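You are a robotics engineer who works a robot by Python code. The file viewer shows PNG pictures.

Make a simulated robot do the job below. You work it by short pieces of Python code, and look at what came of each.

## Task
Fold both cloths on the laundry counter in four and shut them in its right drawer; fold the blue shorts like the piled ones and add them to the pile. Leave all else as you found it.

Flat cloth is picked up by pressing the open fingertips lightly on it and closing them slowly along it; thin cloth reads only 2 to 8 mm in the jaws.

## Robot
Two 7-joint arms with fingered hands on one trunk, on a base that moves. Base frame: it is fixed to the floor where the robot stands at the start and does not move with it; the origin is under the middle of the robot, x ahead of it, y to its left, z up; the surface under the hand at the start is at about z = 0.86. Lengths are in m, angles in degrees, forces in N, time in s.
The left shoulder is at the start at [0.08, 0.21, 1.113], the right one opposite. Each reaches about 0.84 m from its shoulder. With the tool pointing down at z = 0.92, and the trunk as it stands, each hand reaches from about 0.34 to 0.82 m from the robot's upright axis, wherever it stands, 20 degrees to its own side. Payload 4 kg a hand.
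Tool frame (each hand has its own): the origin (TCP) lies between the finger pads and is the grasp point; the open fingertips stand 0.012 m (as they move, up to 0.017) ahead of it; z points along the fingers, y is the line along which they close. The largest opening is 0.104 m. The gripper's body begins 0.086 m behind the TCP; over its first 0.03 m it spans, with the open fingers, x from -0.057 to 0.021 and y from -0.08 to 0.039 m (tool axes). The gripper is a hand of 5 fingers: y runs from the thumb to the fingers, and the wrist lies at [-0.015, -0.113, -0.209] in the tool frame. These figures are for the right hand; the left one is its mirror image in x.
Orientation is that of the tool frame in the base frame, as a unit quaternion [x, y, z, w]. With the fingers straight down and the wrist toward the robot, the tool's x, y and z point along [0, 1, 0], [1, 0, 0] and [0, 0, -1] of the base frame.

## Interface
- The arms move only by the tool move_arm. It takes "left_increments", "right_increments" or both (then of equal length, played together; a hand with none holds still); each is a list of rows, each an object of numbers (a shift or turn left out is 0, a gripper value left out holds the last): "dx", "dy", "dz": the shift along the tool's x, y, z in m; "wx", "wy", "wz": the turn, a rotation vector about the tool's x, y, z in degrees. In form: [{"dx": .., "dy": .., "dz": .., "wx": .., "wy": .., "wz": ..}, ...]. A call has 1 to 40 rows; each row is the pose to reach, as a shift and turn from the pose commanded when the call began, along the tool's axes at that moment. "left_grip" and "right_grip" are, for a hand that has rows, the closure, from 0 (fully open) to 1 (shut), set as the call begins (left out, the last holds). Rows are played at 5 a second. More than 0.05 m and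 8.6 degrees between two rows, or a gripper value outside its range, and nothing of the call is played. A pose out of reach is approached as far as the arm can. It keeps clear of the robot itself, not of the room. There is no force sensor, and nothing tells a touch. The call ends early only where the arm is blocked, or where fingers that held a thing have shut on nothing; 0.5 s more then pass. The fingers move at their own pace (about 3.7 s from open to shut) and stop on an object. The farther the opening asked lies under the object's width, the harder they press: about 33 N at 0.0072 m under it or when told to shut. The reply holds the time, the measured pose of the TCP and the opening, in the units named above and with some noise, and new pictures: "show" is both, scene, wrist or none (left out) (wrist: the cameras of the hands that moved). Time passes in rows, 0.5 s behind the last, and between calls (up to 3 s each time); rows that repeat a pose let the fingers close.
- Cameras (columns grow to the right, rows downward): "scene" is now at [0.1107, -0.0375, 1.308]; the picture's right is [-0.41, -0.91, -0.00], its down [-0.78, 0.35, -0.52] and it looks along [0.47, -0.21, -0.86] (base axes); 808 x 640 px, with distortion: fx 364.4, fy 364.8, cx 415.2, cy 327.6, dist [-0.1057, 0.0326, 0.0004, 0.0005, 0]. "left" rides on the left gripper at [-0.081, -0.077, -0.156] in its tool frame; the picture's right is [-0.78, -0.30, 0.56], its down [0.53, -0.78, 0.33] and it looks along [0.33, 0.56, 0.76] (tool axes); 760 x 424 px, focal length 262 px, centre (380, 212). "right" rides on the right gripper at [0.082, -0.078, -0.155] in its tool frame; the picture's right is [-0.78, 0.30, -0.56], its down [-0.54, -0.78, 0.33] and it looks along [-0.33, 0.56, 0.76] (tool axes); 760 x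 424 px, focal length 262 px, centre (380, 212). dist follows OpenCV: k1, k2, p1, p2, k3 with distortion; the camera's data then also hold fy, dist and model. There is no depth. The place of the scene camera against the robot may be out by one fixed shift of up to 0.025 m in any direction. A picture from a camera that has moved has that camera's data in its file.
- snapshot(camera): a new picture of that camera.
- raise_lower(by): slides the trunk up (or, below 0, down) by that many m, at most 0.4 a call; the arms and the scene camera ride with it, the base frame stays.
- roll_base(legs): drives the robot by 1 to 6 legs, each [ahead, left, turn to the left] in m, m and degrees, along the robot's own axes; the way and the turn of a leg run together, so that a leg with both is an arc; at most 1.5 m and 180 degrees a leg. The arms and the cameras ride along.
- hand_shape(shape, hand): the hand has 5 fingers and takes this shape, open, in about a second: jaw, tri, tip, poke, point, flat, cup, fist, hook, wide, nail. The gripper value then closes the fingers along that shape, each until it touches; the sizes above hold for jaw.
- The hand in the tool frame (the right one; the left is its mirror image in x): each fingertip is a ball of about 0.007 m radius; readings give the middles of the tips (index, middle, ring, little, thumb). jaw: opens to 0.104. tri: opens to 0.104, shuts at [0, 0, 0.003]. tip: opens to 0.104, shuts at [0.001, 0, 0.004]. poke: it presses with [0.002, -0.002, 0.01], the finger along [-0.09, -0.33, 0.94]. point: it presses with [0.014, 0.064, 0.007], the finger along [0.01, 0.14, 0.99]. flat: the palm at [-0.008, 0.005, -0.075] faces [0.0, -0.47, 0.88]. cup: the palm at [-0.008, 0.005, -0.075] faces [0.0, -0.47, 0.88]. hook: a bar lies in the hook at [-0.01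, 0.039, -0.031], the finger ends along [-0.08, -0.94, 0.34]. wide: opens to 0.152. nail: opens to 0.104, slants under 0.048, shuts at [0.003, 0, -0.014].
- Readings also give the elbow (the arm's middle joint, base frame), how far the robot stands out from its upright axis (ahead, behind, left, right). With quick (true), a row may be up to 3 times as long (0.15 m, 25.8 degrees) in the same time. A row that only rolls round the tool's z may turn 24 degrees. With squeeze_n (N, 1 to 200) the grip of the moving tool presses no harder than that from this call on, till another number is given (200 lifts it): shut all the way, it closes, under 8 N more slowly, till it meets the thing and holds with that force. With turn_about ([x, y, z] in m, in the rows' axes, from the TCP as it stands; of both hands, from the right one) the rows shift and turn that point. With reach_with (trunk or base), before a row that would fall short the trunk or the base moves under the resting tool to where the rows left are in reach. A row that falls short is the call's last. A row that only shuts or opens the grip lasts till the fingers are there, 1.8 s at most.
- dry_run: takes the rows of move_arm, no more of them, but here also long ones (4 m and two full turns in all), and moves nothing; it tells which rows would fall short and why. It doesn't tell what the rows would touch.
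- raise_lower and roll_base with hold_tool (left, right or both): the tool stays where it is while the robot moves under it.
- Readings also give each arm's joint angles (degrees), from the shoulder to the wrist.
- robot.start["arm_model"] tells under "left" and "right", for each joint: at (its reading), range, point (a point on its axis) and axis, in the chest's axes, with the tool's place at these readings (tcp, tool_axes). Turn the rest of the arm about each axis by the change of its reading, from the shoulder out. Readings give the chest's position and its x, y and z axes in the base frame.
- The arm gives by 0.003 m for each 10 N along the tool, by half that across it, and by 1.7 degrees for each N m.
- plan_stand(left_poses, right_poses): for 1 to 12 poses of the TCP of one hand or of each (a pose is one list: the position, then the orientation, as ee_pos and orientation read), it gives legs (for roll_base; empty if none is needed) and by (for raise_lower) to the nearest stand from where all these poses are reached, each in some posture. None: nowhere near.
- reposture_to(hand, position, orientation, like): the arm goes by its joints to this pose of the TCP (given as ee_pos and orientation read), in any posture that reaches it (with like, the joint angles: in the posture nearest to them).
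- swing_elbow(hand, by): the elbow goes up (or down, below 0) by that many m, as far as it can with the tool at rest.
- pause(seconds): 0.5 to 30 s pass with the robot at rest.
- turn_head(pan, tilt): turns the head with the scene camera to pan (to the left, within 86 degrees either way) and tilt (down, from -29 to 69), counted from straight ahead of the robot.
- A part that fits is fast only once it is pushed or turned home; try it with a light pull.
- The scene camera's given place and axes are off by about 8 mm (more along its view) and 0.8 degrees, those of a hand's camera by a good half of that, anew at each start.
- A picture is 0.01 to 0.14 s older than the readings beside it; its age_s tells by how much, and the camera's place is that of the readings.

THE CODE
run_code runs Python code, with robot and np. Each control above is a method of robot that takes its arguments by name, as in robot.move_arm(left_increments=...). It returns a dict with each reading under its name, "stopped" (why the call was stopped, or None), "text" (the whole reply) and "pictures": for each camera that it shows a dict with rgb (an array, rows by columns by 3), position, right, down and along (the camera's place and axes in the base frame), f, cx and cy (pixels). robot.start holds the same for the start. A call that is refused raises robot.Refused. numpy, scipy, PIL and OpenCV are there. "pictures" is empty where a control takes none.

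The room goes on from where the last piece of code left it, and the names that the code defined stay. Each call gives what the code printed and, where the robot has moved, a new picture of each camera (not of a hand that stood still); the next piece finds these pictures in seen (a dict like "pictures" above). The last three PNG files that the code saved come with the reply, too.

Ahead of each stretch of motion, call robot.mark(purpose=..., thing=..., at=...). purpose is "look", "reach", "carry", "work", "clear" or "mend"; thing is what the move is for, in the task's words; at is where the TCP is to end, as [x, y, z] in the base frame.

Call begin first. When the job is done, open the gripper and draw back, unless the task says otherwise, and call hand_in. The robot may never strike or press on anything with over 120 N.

Request:
begin()

```text
The code runs in /workdir/runs/start0.
time: 0.0
left_ee_pos: [0.4279, -0.0072, 0.8953]
left_orientation: [0.708, 0.706, 0.0, -0.001]
left_width: 0.1037
left_shape: jaw
left_fingertips: [[-0.005, 0.0584, 0.0025], [0.0112, 0.0594, 0.0044], [0.0277, 0.0597, -0.001], [0.043, 0.0569, -0.0183], [-0.0001, -0.0584, 0.0021]]
left_joint angles: [-76.3, 42.5, 44.9, 110.8, -46.7, -98.4, 4.8]
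left_elbow: [0.112, 0.02, 0.882]
right_ee_pos: [0.4018, -0.3199, 0.8811]
right_orientation: [0.708, 0.706, 0.0, -0.001]
right_width: 0.1037
right_shape: jaw
right_fingertips: [[0.0054, 0.0581, 0.0028], [-0.0112, 0.0596, 0.0049], [-0.0279, 0.0591, 0.0005], [-0.0432, 0.0574, -0.0191], [-0.0003, -0.0589, 0.0019]]
right_joint angles: [81.5, 38.7, -60.4, 124.9, 42.3, -98.0, 8.6]
right_elbow: [0.089, -0.39, 0.872]
trunk travel left (down, up): [-0.488, 0.352]
robot x, y, heading: [0.0035, 0.0006, -0.1]
stands out: [0.5, 0.27, 0.29, 0.46]
chest position: [0.0018, -0.0016, 1.1127]
chest axes: [[1.0, 0.0, -0.0017], [0.0, 1.0, 0.0014], [0.0017, -0.0014, 1.0]]
head pan, tilt: [-24.4, 58.8]
at 0 s; pictures: scene, right, left
```

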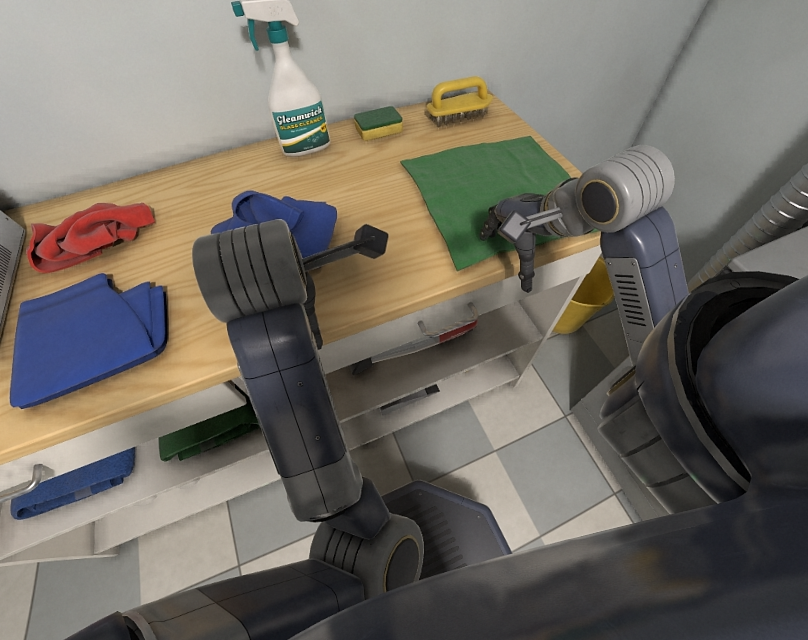

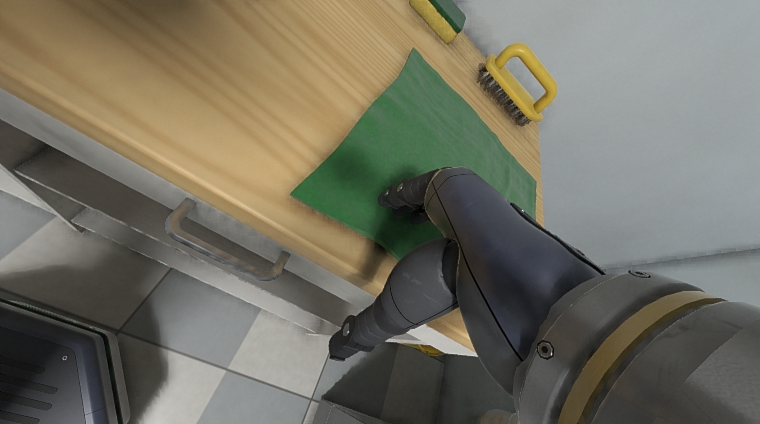

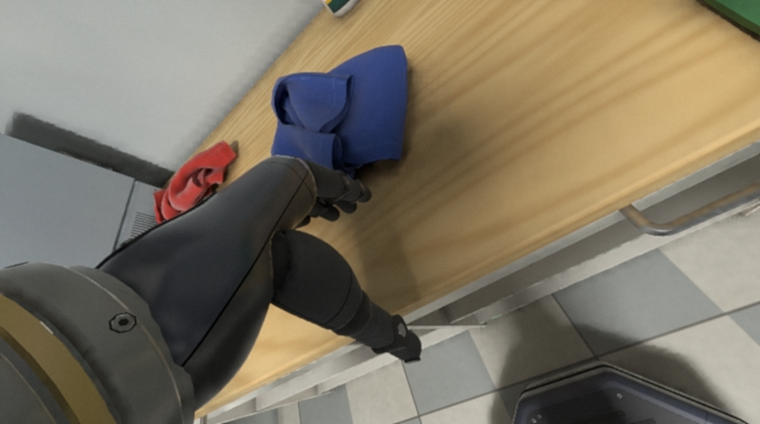

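```python
import numpy as np, cv2, json
from PIL import Image
s=robot.start
print(s.keys())
for k,p in s['pictures'].items():
    print(k,{a:(b if a!='rgb' else b.shape) for a,b in p.items()})
print(json.dumps(s['arm_model'],default=lambda x:np.array(x).tolist())[:4000])
Image.fromarray(s['pictures']['scene']['rgb']).resize((1616,1280),Image.LANCZOS).save('sc.png')
```

```text
dict_keys(['stopped', 'text', 'time', 'left_ee_pos', 'left_orientation', 'left_width', 'left_shape', 'left_fingertips', 'left_joint angles', 'left_elbow', 'right_ee_pos', 'right_orientation', 'right_width', 'right_shape', 'right_fingertips', 'right_joint angles', 'right_elbow', 'trunk travel left (down, up)', 'robot x, y, heading', 'stands out', 'chest position', 'chest axes', 'head pan, tilt', 'pictures', 'arm_model'])
scene {'position': array([ 0.1107, -0.0375,  1.308 ]), 'right': array([-4.130e-01, -9.107e-01, -6.000e-04]), 'down': array([-0.7801,  0.3541, -0.5157]), 'along': array([ 0.4699, -0.2125, -0.8567]), 'f': 364.4, 'cx': 415.2, 'cy': 327.6, 'fy': 364.8, 'dist': array([-0.1057,  0.0326,  0.0004,  0.0005,  0.    ]), 'model': 'radial', 'age_s': 0.037, 'rgb': (640, 808, 3)}
right {'position': array([ 0.3254, -0.2373,  1.0354]), 'right': array([ 0.295 , -0.7782,  0.5545]), 'down': array([-0.7788, -0.5321, -0.3323]), 'along': array([ 0.5537, -0.3338, -0.7629]), 'f': 261.6, 'cx': 380.0, 'cy': 212.0, 'age_s': 0.027, 'rgb': (424, 760, 3)}
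left {'position': array([ 0.3504, -0.088 ,  1.0508]), 'right': array([-0.2975, -0.7749, -0.5576]), 'down': array([-0.7765,  0.5362, -0.3308]), 'along': array([ 0.5553,  0.3345, -0.7613]), 'f': 261.6, 'cx': 380.0, 'cy': 212.0, 'age_s': 0.035, 'rgb': (424, 760, 3)}
{"left": {"at": [-76.28, 42.53, 44.89, 110.82, -46.74, -98.4, 4.81], "range": [[-107.0, 107.0], [-66.0, 124.0], [-147.0, 147.0], [2.0, 147.0], [-164.0, 164.0], [-115.0, 115.0], [-172.0, 172.0]], "point": [[0.078, 0.2117, 0.0699], [0.0782, 0.2116, -0.0001], [0.0927, 0.1524, -0.0663], [0.1104, 0.021, -0.2304], [0.1687, 0.0277, -0.1518], [0.3112, 0.0108, -0.0068], [0.3534, 0.0106, -0.0627]], "axis": [[-0.0017, 0.0014, 1.0], [-0.9715, -0.2372, -0.0013], [-0.1615, 0.6578, 0.7357], [-0.5657, -0.6726, 0.4771], [-0.6984, 0.0831, -0.7108], [-0.0684, -0.9964, -0.0493], [-0.6027, 0.0019, 0.7979]], "slides": [false, false, false, false, false, false, false], "tcp": [0.4249, -0.0047, -0.2159], "tool_axes": [[0.0015, 1.0, -0.0013], [1.0, -0.0015, 0.0012], [0.0012, -0.0013, -1.0]]}, "right": {"at": [81.54, 38.67, -60.41, 124.91, 42.35, -97.99, 8.63], "range": [[-107.0, 107.0], [-66.0, 124.0], [-147.0, 147.0], [2.0, 147.0], [-164.0, 164.0], [-115.0, 115.0], [-172.0, 172.0]], "point": [[0.078, -0.2083, 0.0705], [0.0782, -0.2084, 0.0005], [0.0865, -0.2642, -0.0697], [0.0878, -0.3891, -0.2396], [0.1428, -0.362, -0.1631], [0.2852, -0.332, -0.0201], [0.3274, -0.3321, -0.076]], "axis": [[0.0017, -0.0014, -1.0], [-0.9891, -0.1471, -0.0014], [0.0932, -0.6192, -0.7797], [-0.3894, -0.7434, 0.5438], [0.6981, 0.1469, 0.7008], [0.1169, -0.989, 0.0909], [0.6025, -0.0021, -0.7981]], "slides": [false, false, false, false, false, false, false], "tcp": [0.3989, -0.3174, -0.2293], "tool_axes": [[0.0029, 1.0, -0.0005], [1.0, -0.0029, 0.0008], [0.0008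, -0.0005, -1.0]]}}
at 0 s; pictures: sc.png
```

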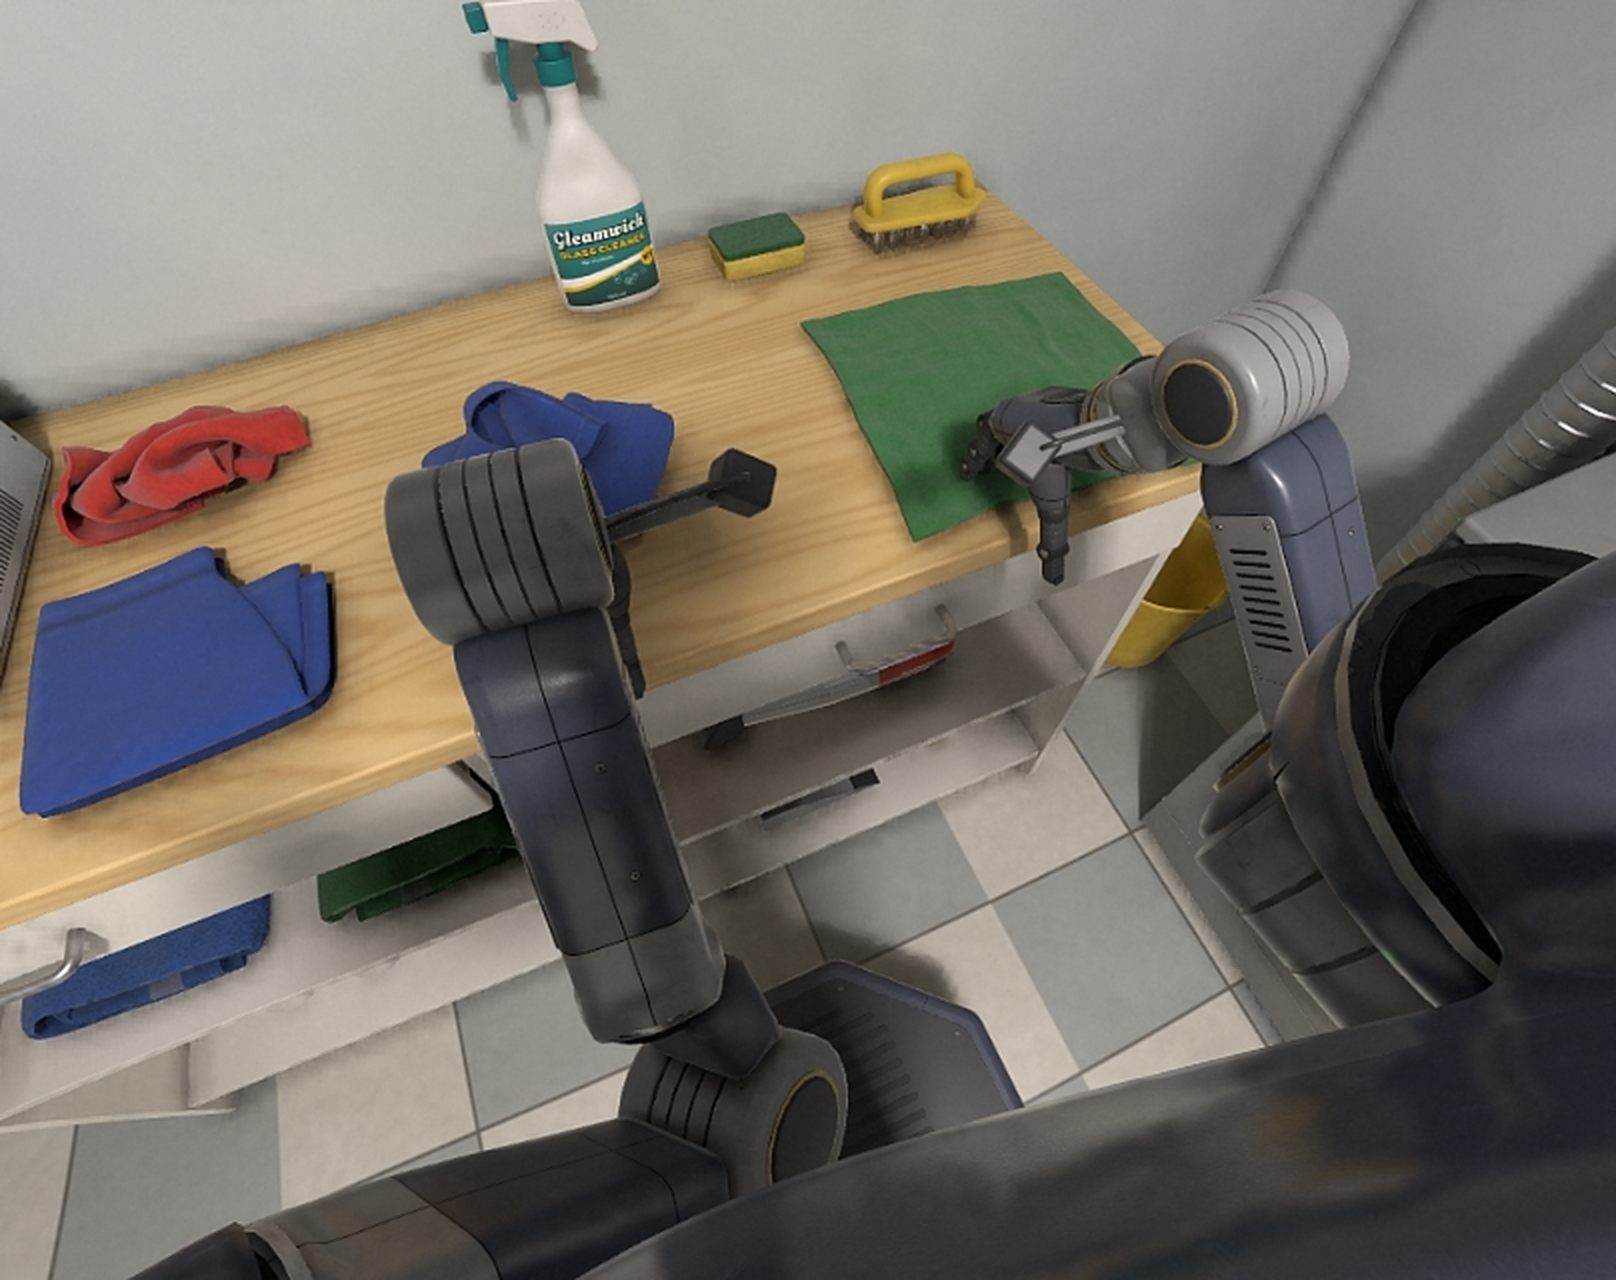

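```python
from scipy.spatial.transform import Rotation as R, Slerp
def camK(p):
    return np.array([[p['f'],0,p['cx']],[0,p.get('fy',p['f']),p['cy']],[0,0,1.]]), np.array(p.get('dist',np.zeros(5)),float)
def camR(p):
    M=np.array([p['right'],p['down'],p['along']],float).T
    U,_,Vt=np.linalg.svd(M); return U@Vt
def ray(p,uv):
    K,d=camK(p)
    uv=np.array(uv,float).reshape(-1,1,2)
    n=cv2.undistortPointsIter(uv,K,d,None,None,(cv2.TERM_CRITERIA_COUNT|cv2.TERM_CRITERIA_EPS,100,1e-9)).reshape(-1,2)
    v=np.c_[n,np.ones(len(n))]@camR(p).T
    return v/np.linalg.norm(v,axis=1,keepdims=True)
def onz(p,uv,z):
    v=ray(p,uv); c=np.array(p['position'])
    return (c+v*((z-c[2])/v[:,2])[:,None]).squeeze()
def proj(p,X):
    K,d=camK(p); X=np.array(X,float).reshape(-1,3)
    Xc=(X-np.array(p['position']))@camR(p)
    x=Xc[:,0]/Xc[:,2]; y=Xc[:,1]/Xc[:,2]; r2=x*x+y*y
    k=1+d[0]*r2+d[1]*r2**2+d[4]*r2**3
    xd=x*k+2*d[2]*x*y+d[3]*(r2+2*x*x); yd=y*k+d[2]*(r2+2*y*y)+2*d[3]*x*y
    uv=np.c_[K[0,0]*xd+K[0,2],K[1,1]*yd+K[1,2]]
    uv[Xc[:,2]<=0.01]=-1e4
    return uv
def tri(obs):
    A=np.zeros((3,3));b=np.zeros(3)
    for p,uv in obs:
        v=ray(p,uv)[0];P=np.eye(3)-np.outer(v,v);A+=P;b+=P@np.array(p['position'])
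    X=np.linalg.solve(A,b)
    return X,[float(np.linalg.norm(np.cross(X-np.array(p['position']),ray(p,uv)[0]))) for p,uv in obs]
def top(p,xr=(0.3,0.95),yr=(-0.65,0.75),z=0.86,s=1000,name=None,grid=0.05):
    W=int((yr[1]-yr[0])*s);H=int((xr[1]-xr[0])*s)
    yy=yr[1]-np.arange(W)/s; xx=xr[1]-np.arange(H)/s
    Y,X=np.meshgrid(yy,xx)
    uv=proj(p,np.c_[X.ravel(),Y.ravel(),np.full(X.size,z)]).astype(np.float32)
    im=cv2.remap(p['rgb'],uv[:,0].reshape(H,W),uv[:,1].reshape(H,W),cv2.INTER_CUBIC)
    if grid:
        ov=im.copy()
        for x in np.arange(np.ceil(xr[0]/grid-1e-6)*grid,xr[1],grid):
            r=int(round((xr[1]-x)*s)); cv2.line(ov,(0,r),(W,r),(255,255,255),1)
        for y in np.arange(np.ceil(yr[0]/grid-1e-6)*grid,yr[1],grid):
            c=int(round((yr[1]-y)*s)); cv2.line(ov,(c,0),(c,H),(255,255,255),1)
        im=cv2.addWeighted(ov,0.3,im,0.7,0)
        for x in np.arange(np.ceil(xr[0]/grid-1e-6)*grid,xr[1],grid):
            r=int(round((xr[1]-x)*s)); cv2.putText(im,'%.2f'%x,(2,r-2),cv2.FONT_HERSHEY_SIMPLEX,0.4,(255,255,0),1,cv2.LINE_AA)
        for y in np.arange(np.ceil(yr[0]/grid-1e-6)*grid,yr[1],grid):
            c=int(round((yr[1]-y)*s)); cv2.putText(im,'%.2f'%y,(c-16,12),cv2.FONT_HERSHEY_SIMPLEX,0.4,(255,255,0),1,cv2.LINE_AA)
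    if name: Image.fromarray(im).save(name)
    return im
def crop(p,box,k,name,gamma=1):
    im=Image.fromarray((255*(p['rgb']/255.)**gamma).astype(np.uint8)).crop(box); im.resize((int(im.width*k),int(im.height*k)),Image.LANCZOS).save(name)
P0=s['pictures']
np.set_printoptions(precision=4,suppress=True,linewidth=160)
print(tri([(P0['scene'],(401,161)),(P0['right'],(413,47))]))
print(tri([(P0['scene'],(457.5,270)),(P0['right'],(290,194))]))
robot.mark(purpose='look',thing='pile of shorts and red cloth',at=list(s['left_ee_pos']))
r=robot.turn_head(pan=25,tilt=48)
P1=r['pictures']['scene']
top(P0['scene'],name='t0.png'); top(P1,name='t1.png',yr=(-0.4,1.0))
```

```text
(array([ 0.7109, -0.2753,  0.8682]), [0.005916434083249733, 0.005916434083249867])
(array([ 0.4075, -0.2419,  0.8854]), [0.0005446862132361224, 0.0005446862132362178])
at 2 s; pictures: scene, t0.png, t1.png
```

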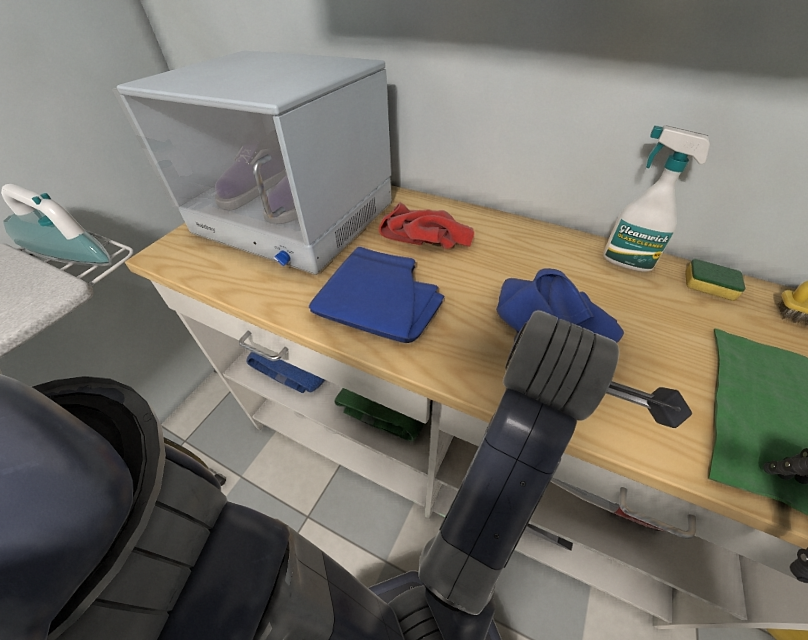

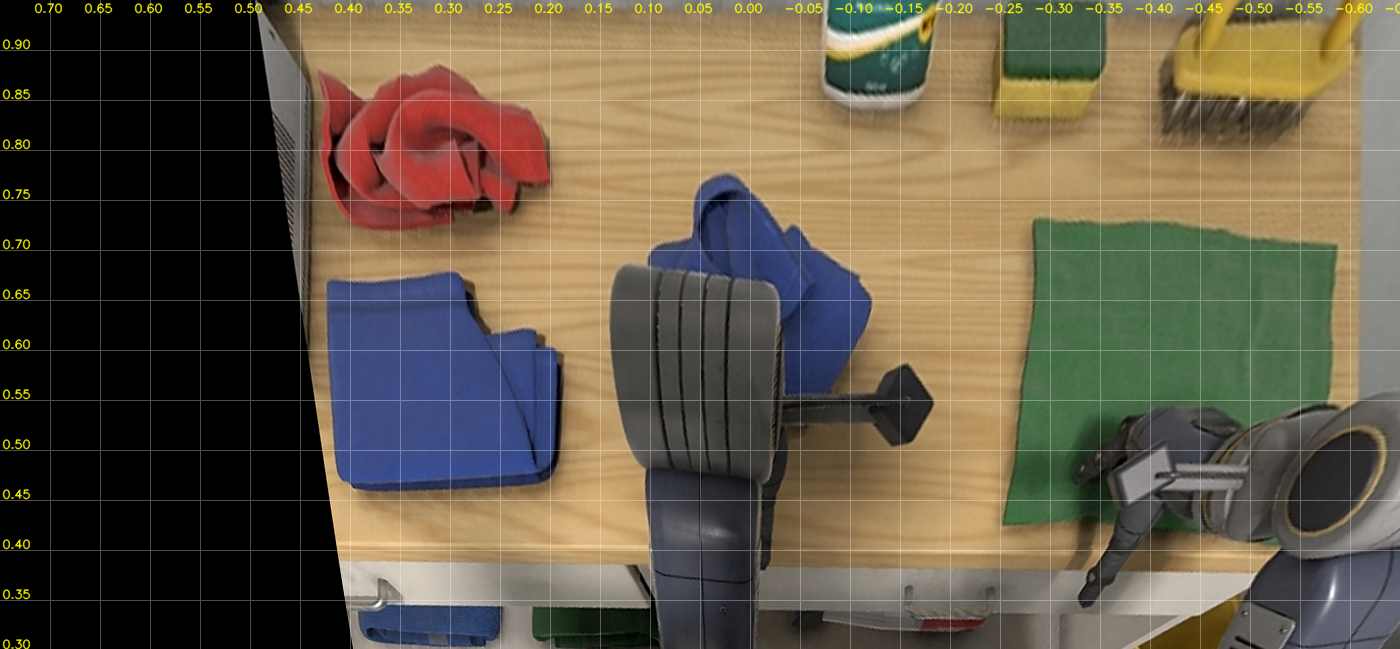

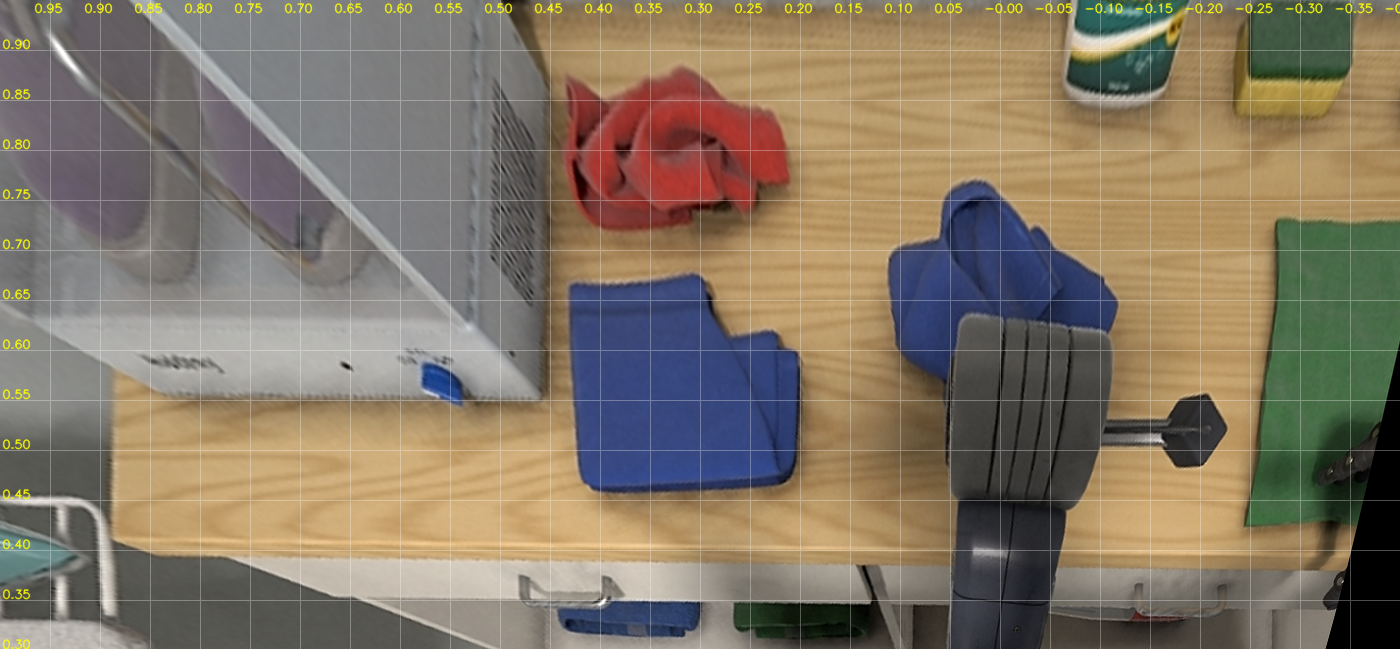

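```python
crop(P0['scene'],(0,250,200,430),6,'a.png',0.7)
crop(P1,(290,190,490,360),6,'b.png',0.7)
crop(P0['left'],(240,20,440,230),5,'c.png',0.7)
```

```text
at 2 s; pictures: a.png, b.png, c.png
```

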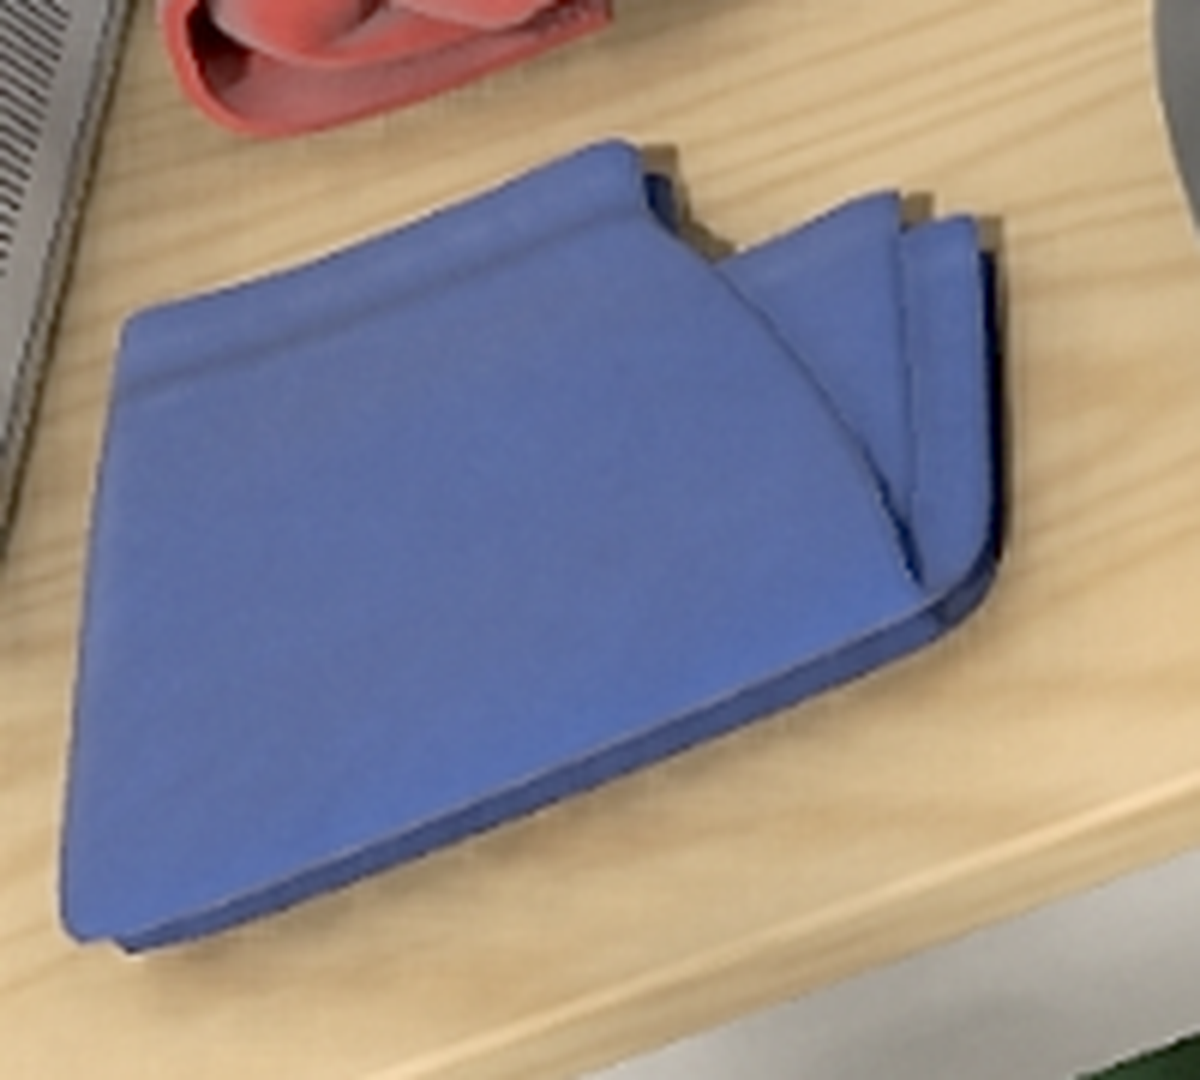

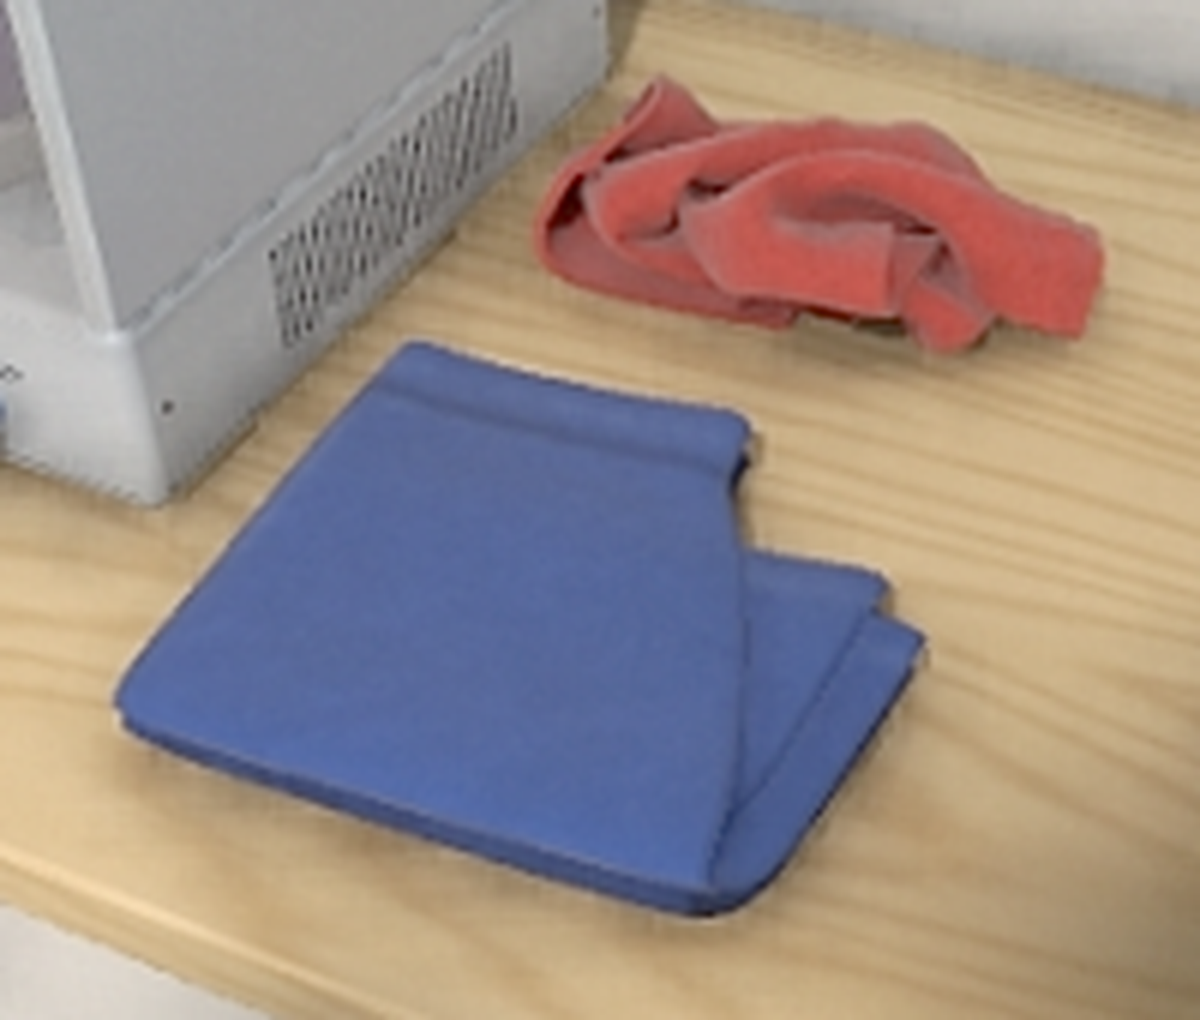

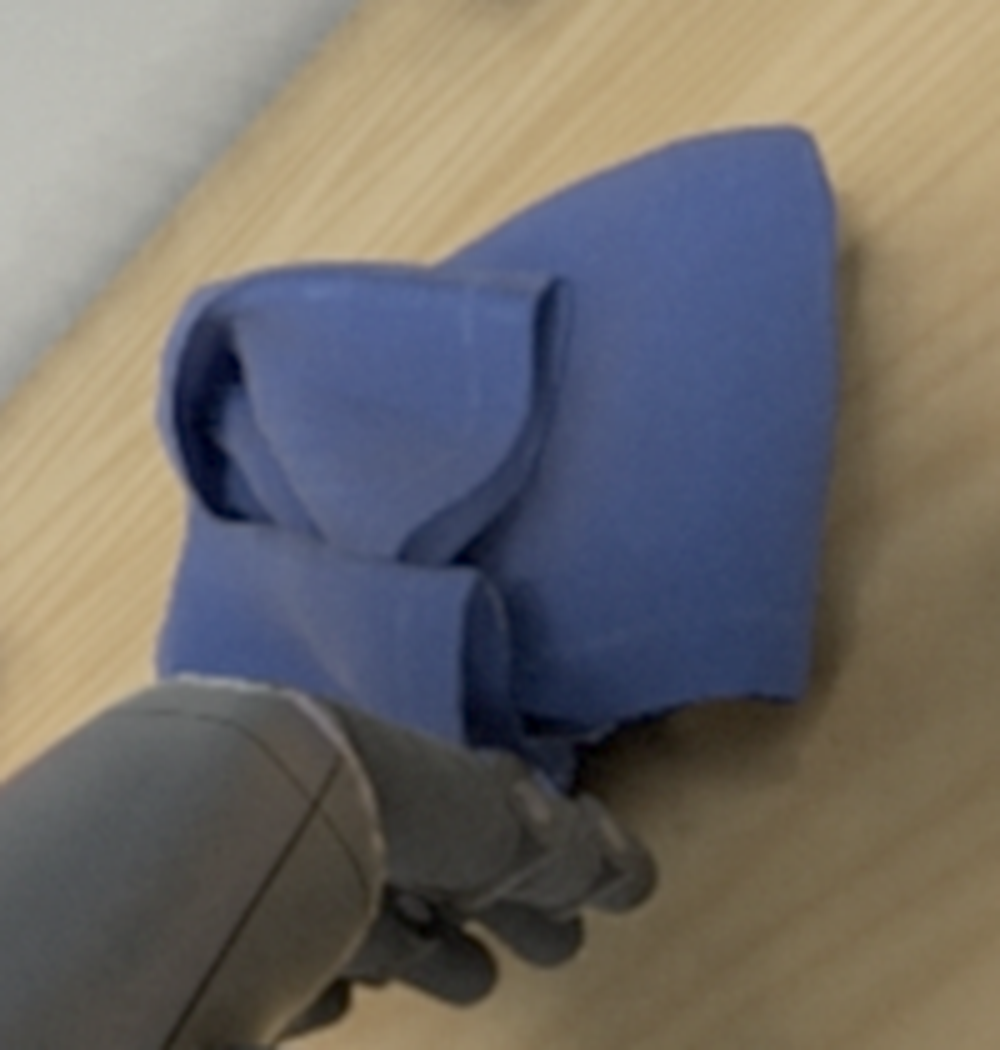

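```python
robot.mark(purpose='look',thing='room in front of the green cloth',at=list(s['right_ee_pos']))
r=robot.turn_head(pan=-65,tilt=48)
P2=r['pictures']['scene']
print(P2['position'])
crop(P2,(0,0,808,640),2,'a.png',0.7)
```

```text
[ 0.0755 -0.0947  1.3257]
at 4 s; pictures: scene, a.png
```

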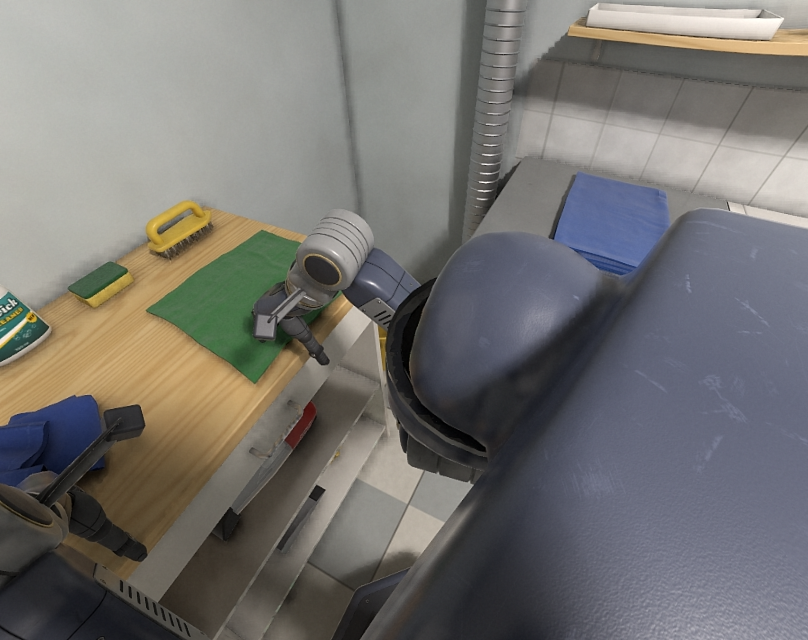

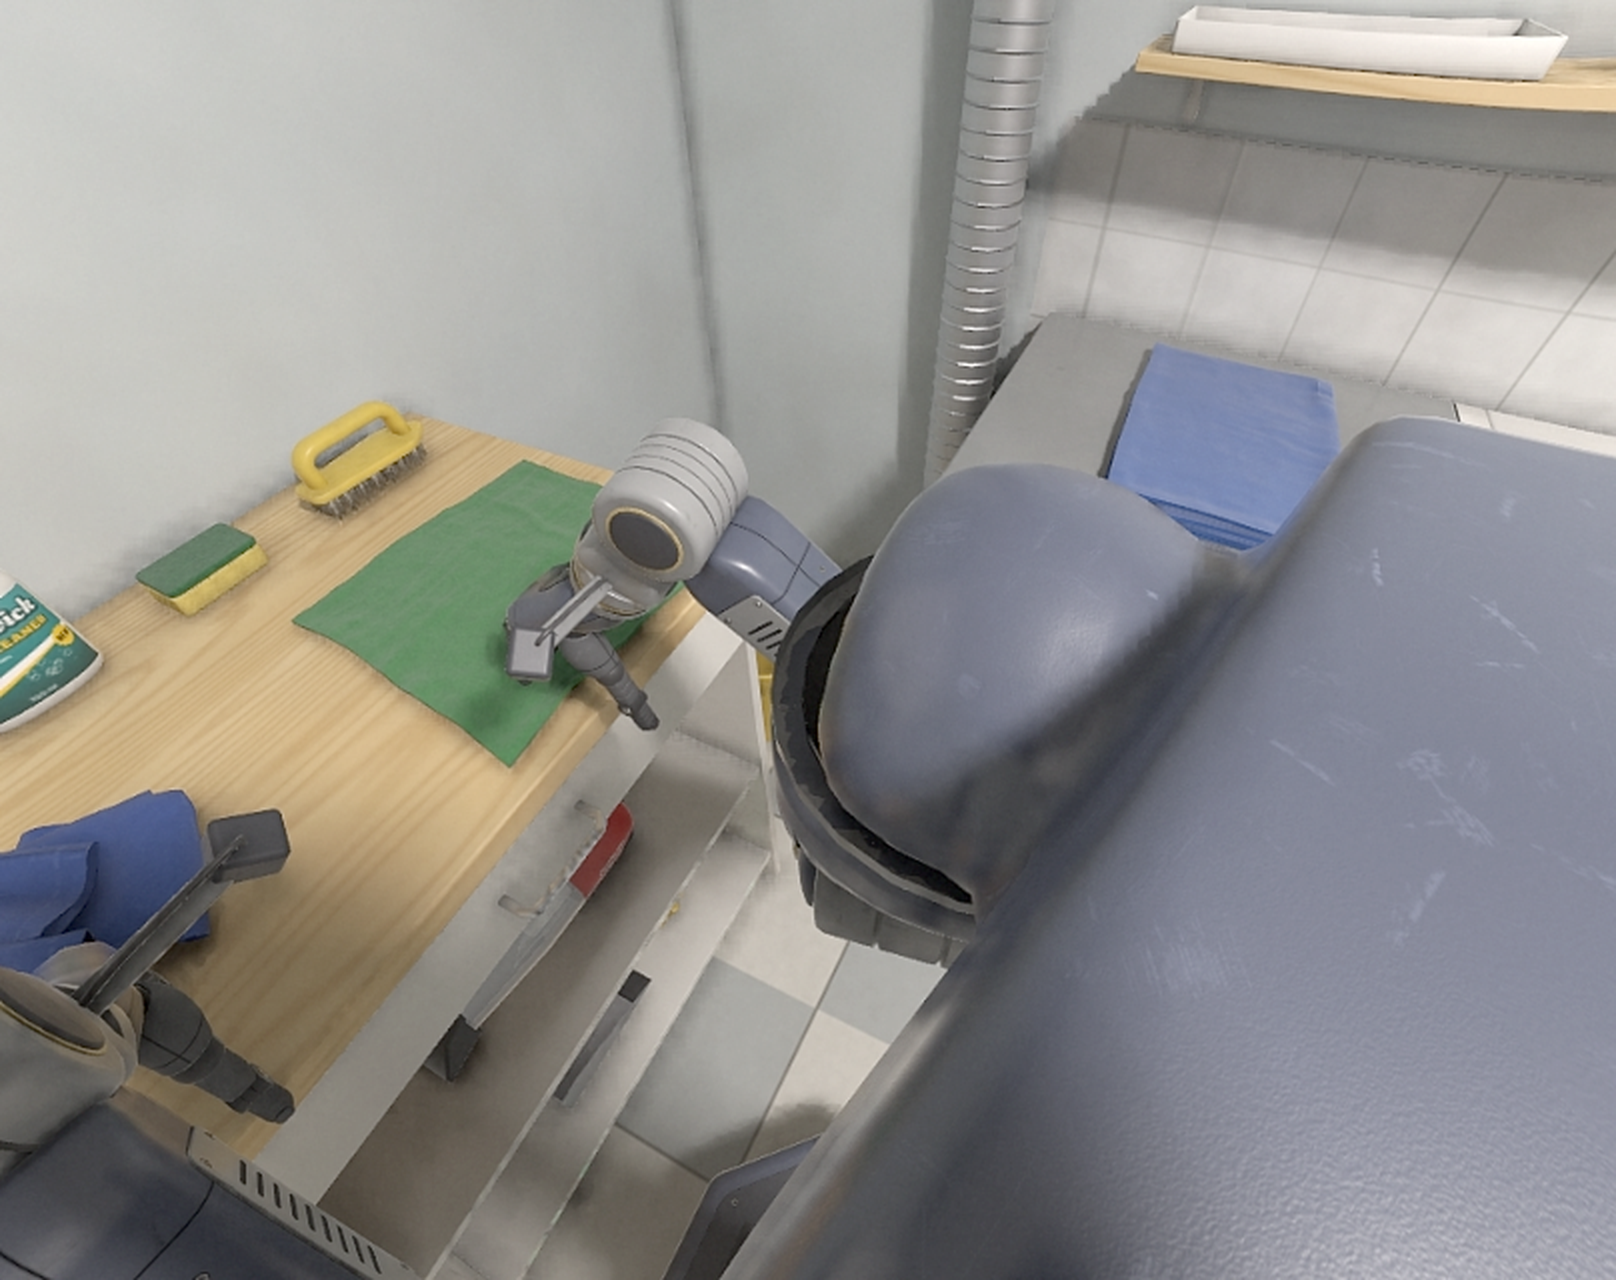

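```python
print('machine foot',onz(P0['scene'],(570,412),0.0),onz(P0['scene'],(634,521),0.0), 'counter foot',onz(P0['scene'],(516,387),0.0))
def tips(st,h):
    return np.array(st[h+'_ee_pos'])+R.from_quat(st[h+'_orientation']).apply(np.array(st[h+'_fingertips']))
def overlay(p,X,box,k,name,gamma=0.7):
    im=Image.fromarray((255*(p['rgb']/255.)**gamma).astype(np.uint8)).crop(box); im=np.array(im.resize((int(im.width*k),int(im.height*k)),Image.LANCZOS))
    for uv in proj(p,X):
        cv2.circle(im,(int((uv[0]+.5-box[0])*k),int((uv[1]+.5-box[1])*k)),4,(255,0,0),-1)
    if name: Image.fromarray(im).save(name)
    return im
T=np.r_[tips(s,'left'),tips(s,'right')]
overlay(P0['scene'],T,(280,170,580,370),4,'a.png')
overlay(P2,T,(100,280,400,580),4,'b.png')
a=overlay(P0['right'],T,(280,130,480,400),3,None);b=overlay(P0['left'],T,(280,130,480,400),3,None)
Image.fromarray(np.hstack([a,b])).save('c.png')
```

```text
machine foot [ 0.2518 -0.7384  0.    ] [-0.154  -0.7142  0.    ] counter foot [ 0.4248 -0.6053  0.    ]
at 4 s; pictures: a.png, b.png, c.png
```

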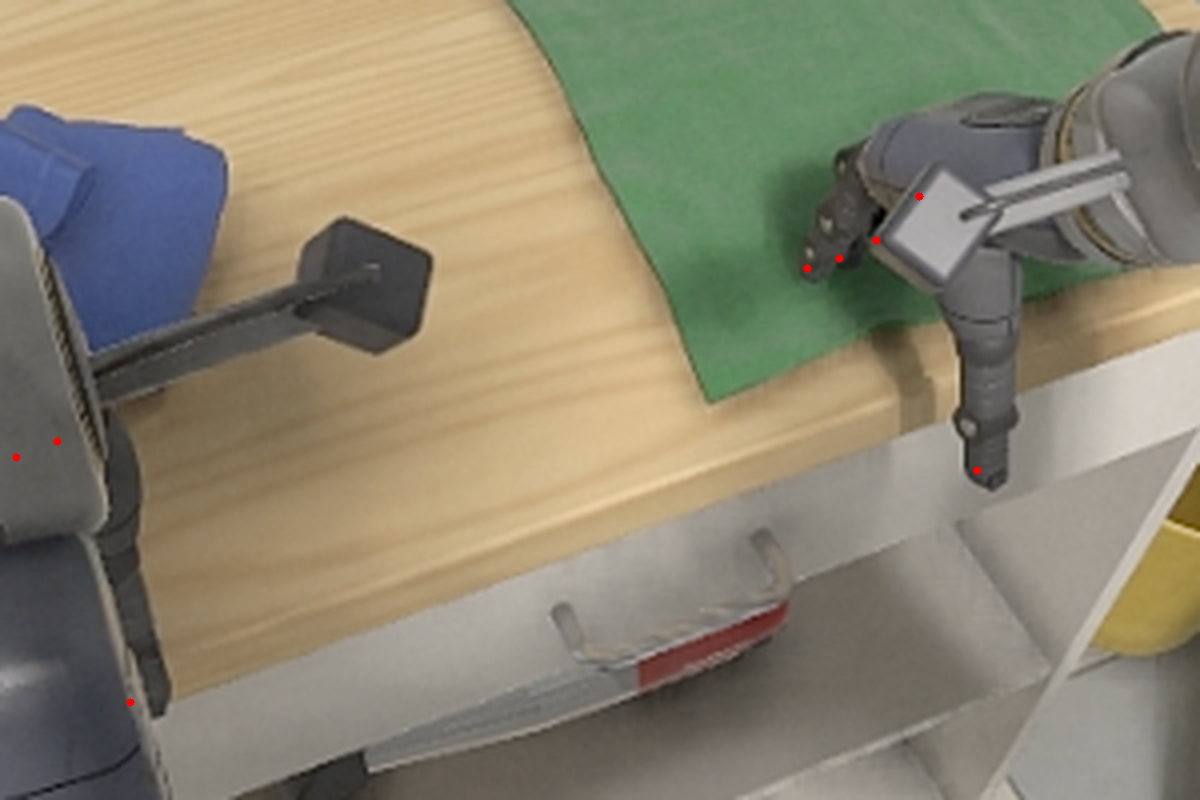

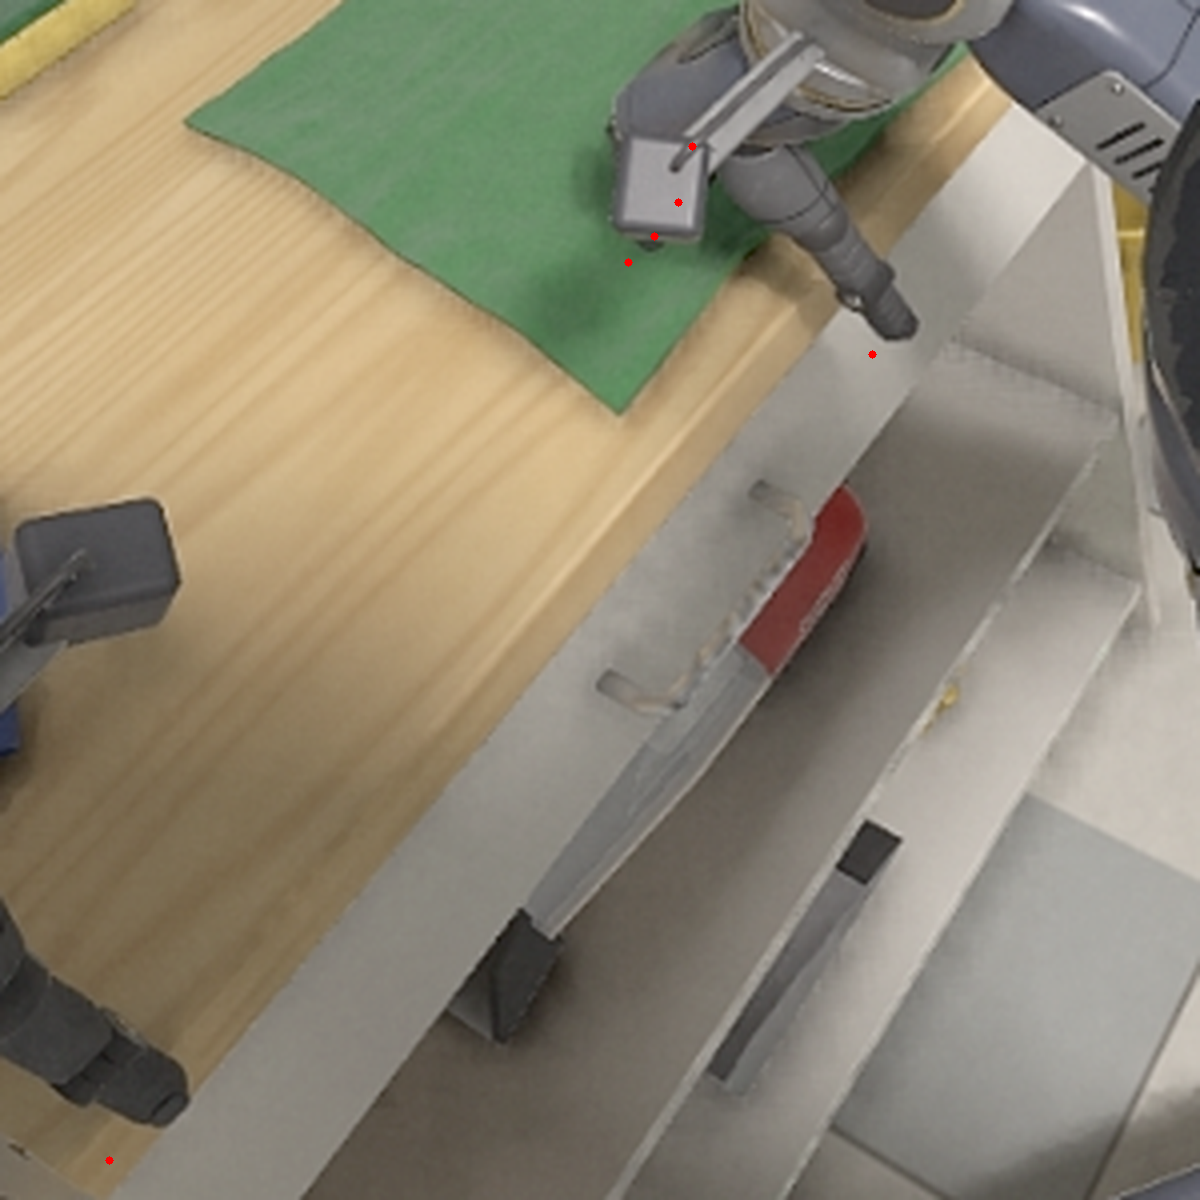

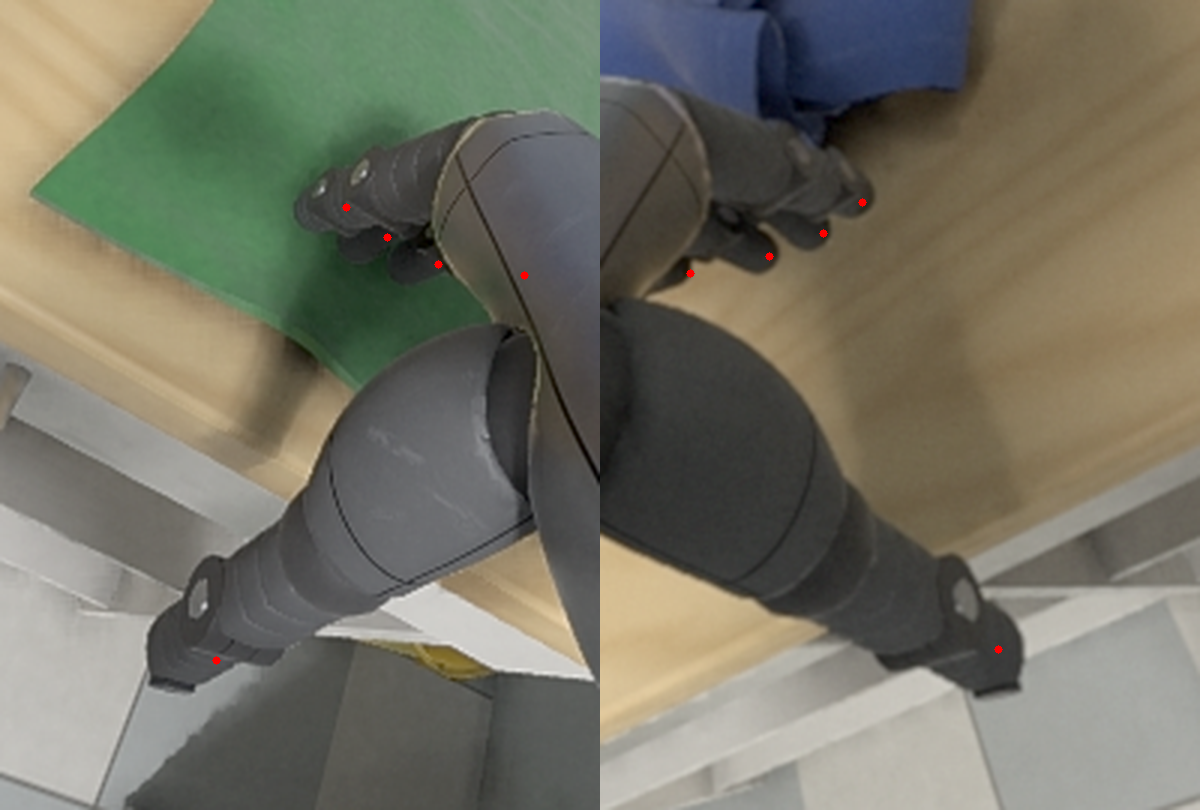

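```python
def montage(items,name,h=14,k=7,cols=6,gamma=0.7):
    tiles=[]
    for lab,p,uv in items:
        M=np.array([[1/k,0,uv[0]-h],[0,1/k,uv[1]-h]],float)
        t=cv2.warpAffine(p['rgb'],M,(2*h*k,2*h*k),flags=cv2.INTER_CUBIC|cv2.WARP_INVERSE_MAP)
        t=(255*(t/255.)**gamma).astype(np.uint8).copy()
        cv2.circle(t,(h*k,h*k),2,(255,0,0),-1)
        for i in range(-10,11,5):
            cv2.line(t,((h+i)*k,2*h*k-8),((h+i)*k,2*h*k),(255,255,0),1);cv2.line(t,(0,(h+i)*k),(8,(h+i)*k),(255,255,0),1)
        cv2.putText(t,lab,(3,14),cv2.FONT_HERSHEY_SIMPLEX,0.45,(255,0,255),1,cv2.LINE_AA)
        t[:,-1]=0;t[-1]=0
        tiles.append(t)
    while len(tiles)%cols: tiles.append(np.zeros_like(tiles[0]))
    Image.fromarray(np.vstack([np.hstack(tiles[i:i+cols]) for i in range(0,len(tiles),cols)])).save(name)
PIC={'s0':P0['scene'],'r0':P0['right'],'l0':P0['left'],'s1':P1,'s2':P2}
CAM={'s0':'scene','r0':'right','l0':'left','s1':'scene','s2':'scene'}
OBS=[('G1','s0',(401,161)),('G1','r0',(413,47)),('G1','s1',(715,328)),('G1','s2',(146,310)),
('G2','s0',(457,270)),('G2','r0',(290,194)),('G2','s1',(709,478)),('G2','s2',(254.5,383)),
('G3','s0',(530,136)),('G3','s2',(262,230)),
('H1','s0',(420,322)),('H1','s1',(623,490)),('H1','s2',(251,451)),('H1','r0',(189,203)),('H1','l0',(627,209)),
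('H2','s0',(470,304)),('H2','s1',(692,517)),('H2','s2',(290,402)),('H2','r0',(285,255)),
('SP','s0',(362,140)),('SP','s1',(687,286)),('SP','s2',(93,308)),('SP','r0',(410,3)),
('SP2','s0',(402,132)),('SP2','s1',(738,301)),('SP2','s2',(133,282)),('SP2','r0',(448,44)),
('rth','s0',(526.5,288)),('rth','s2',(323,360)),('rth','r0',(338,350)),('rix','s0',(484,236)),('rix','r0',(385,199)),
('lth','s2',(138,553)),('lth','l0',(412,350)),('lix','l0',(364,195)),('lth','s0',(318,343)),
('B1','s0',(338,212)),('B1','s1',(625,333)),('B1','l0',(402,45)),('B1','s2',(93,396)),('B2','s2',(105,468)),('B2','l0',(401,159))]
montage([(a+' '+b,PIC[b],uv) for a,b,uv in OBS],'a.png',cols=7)
```

```text
at 4 s; pictures: a.png
```

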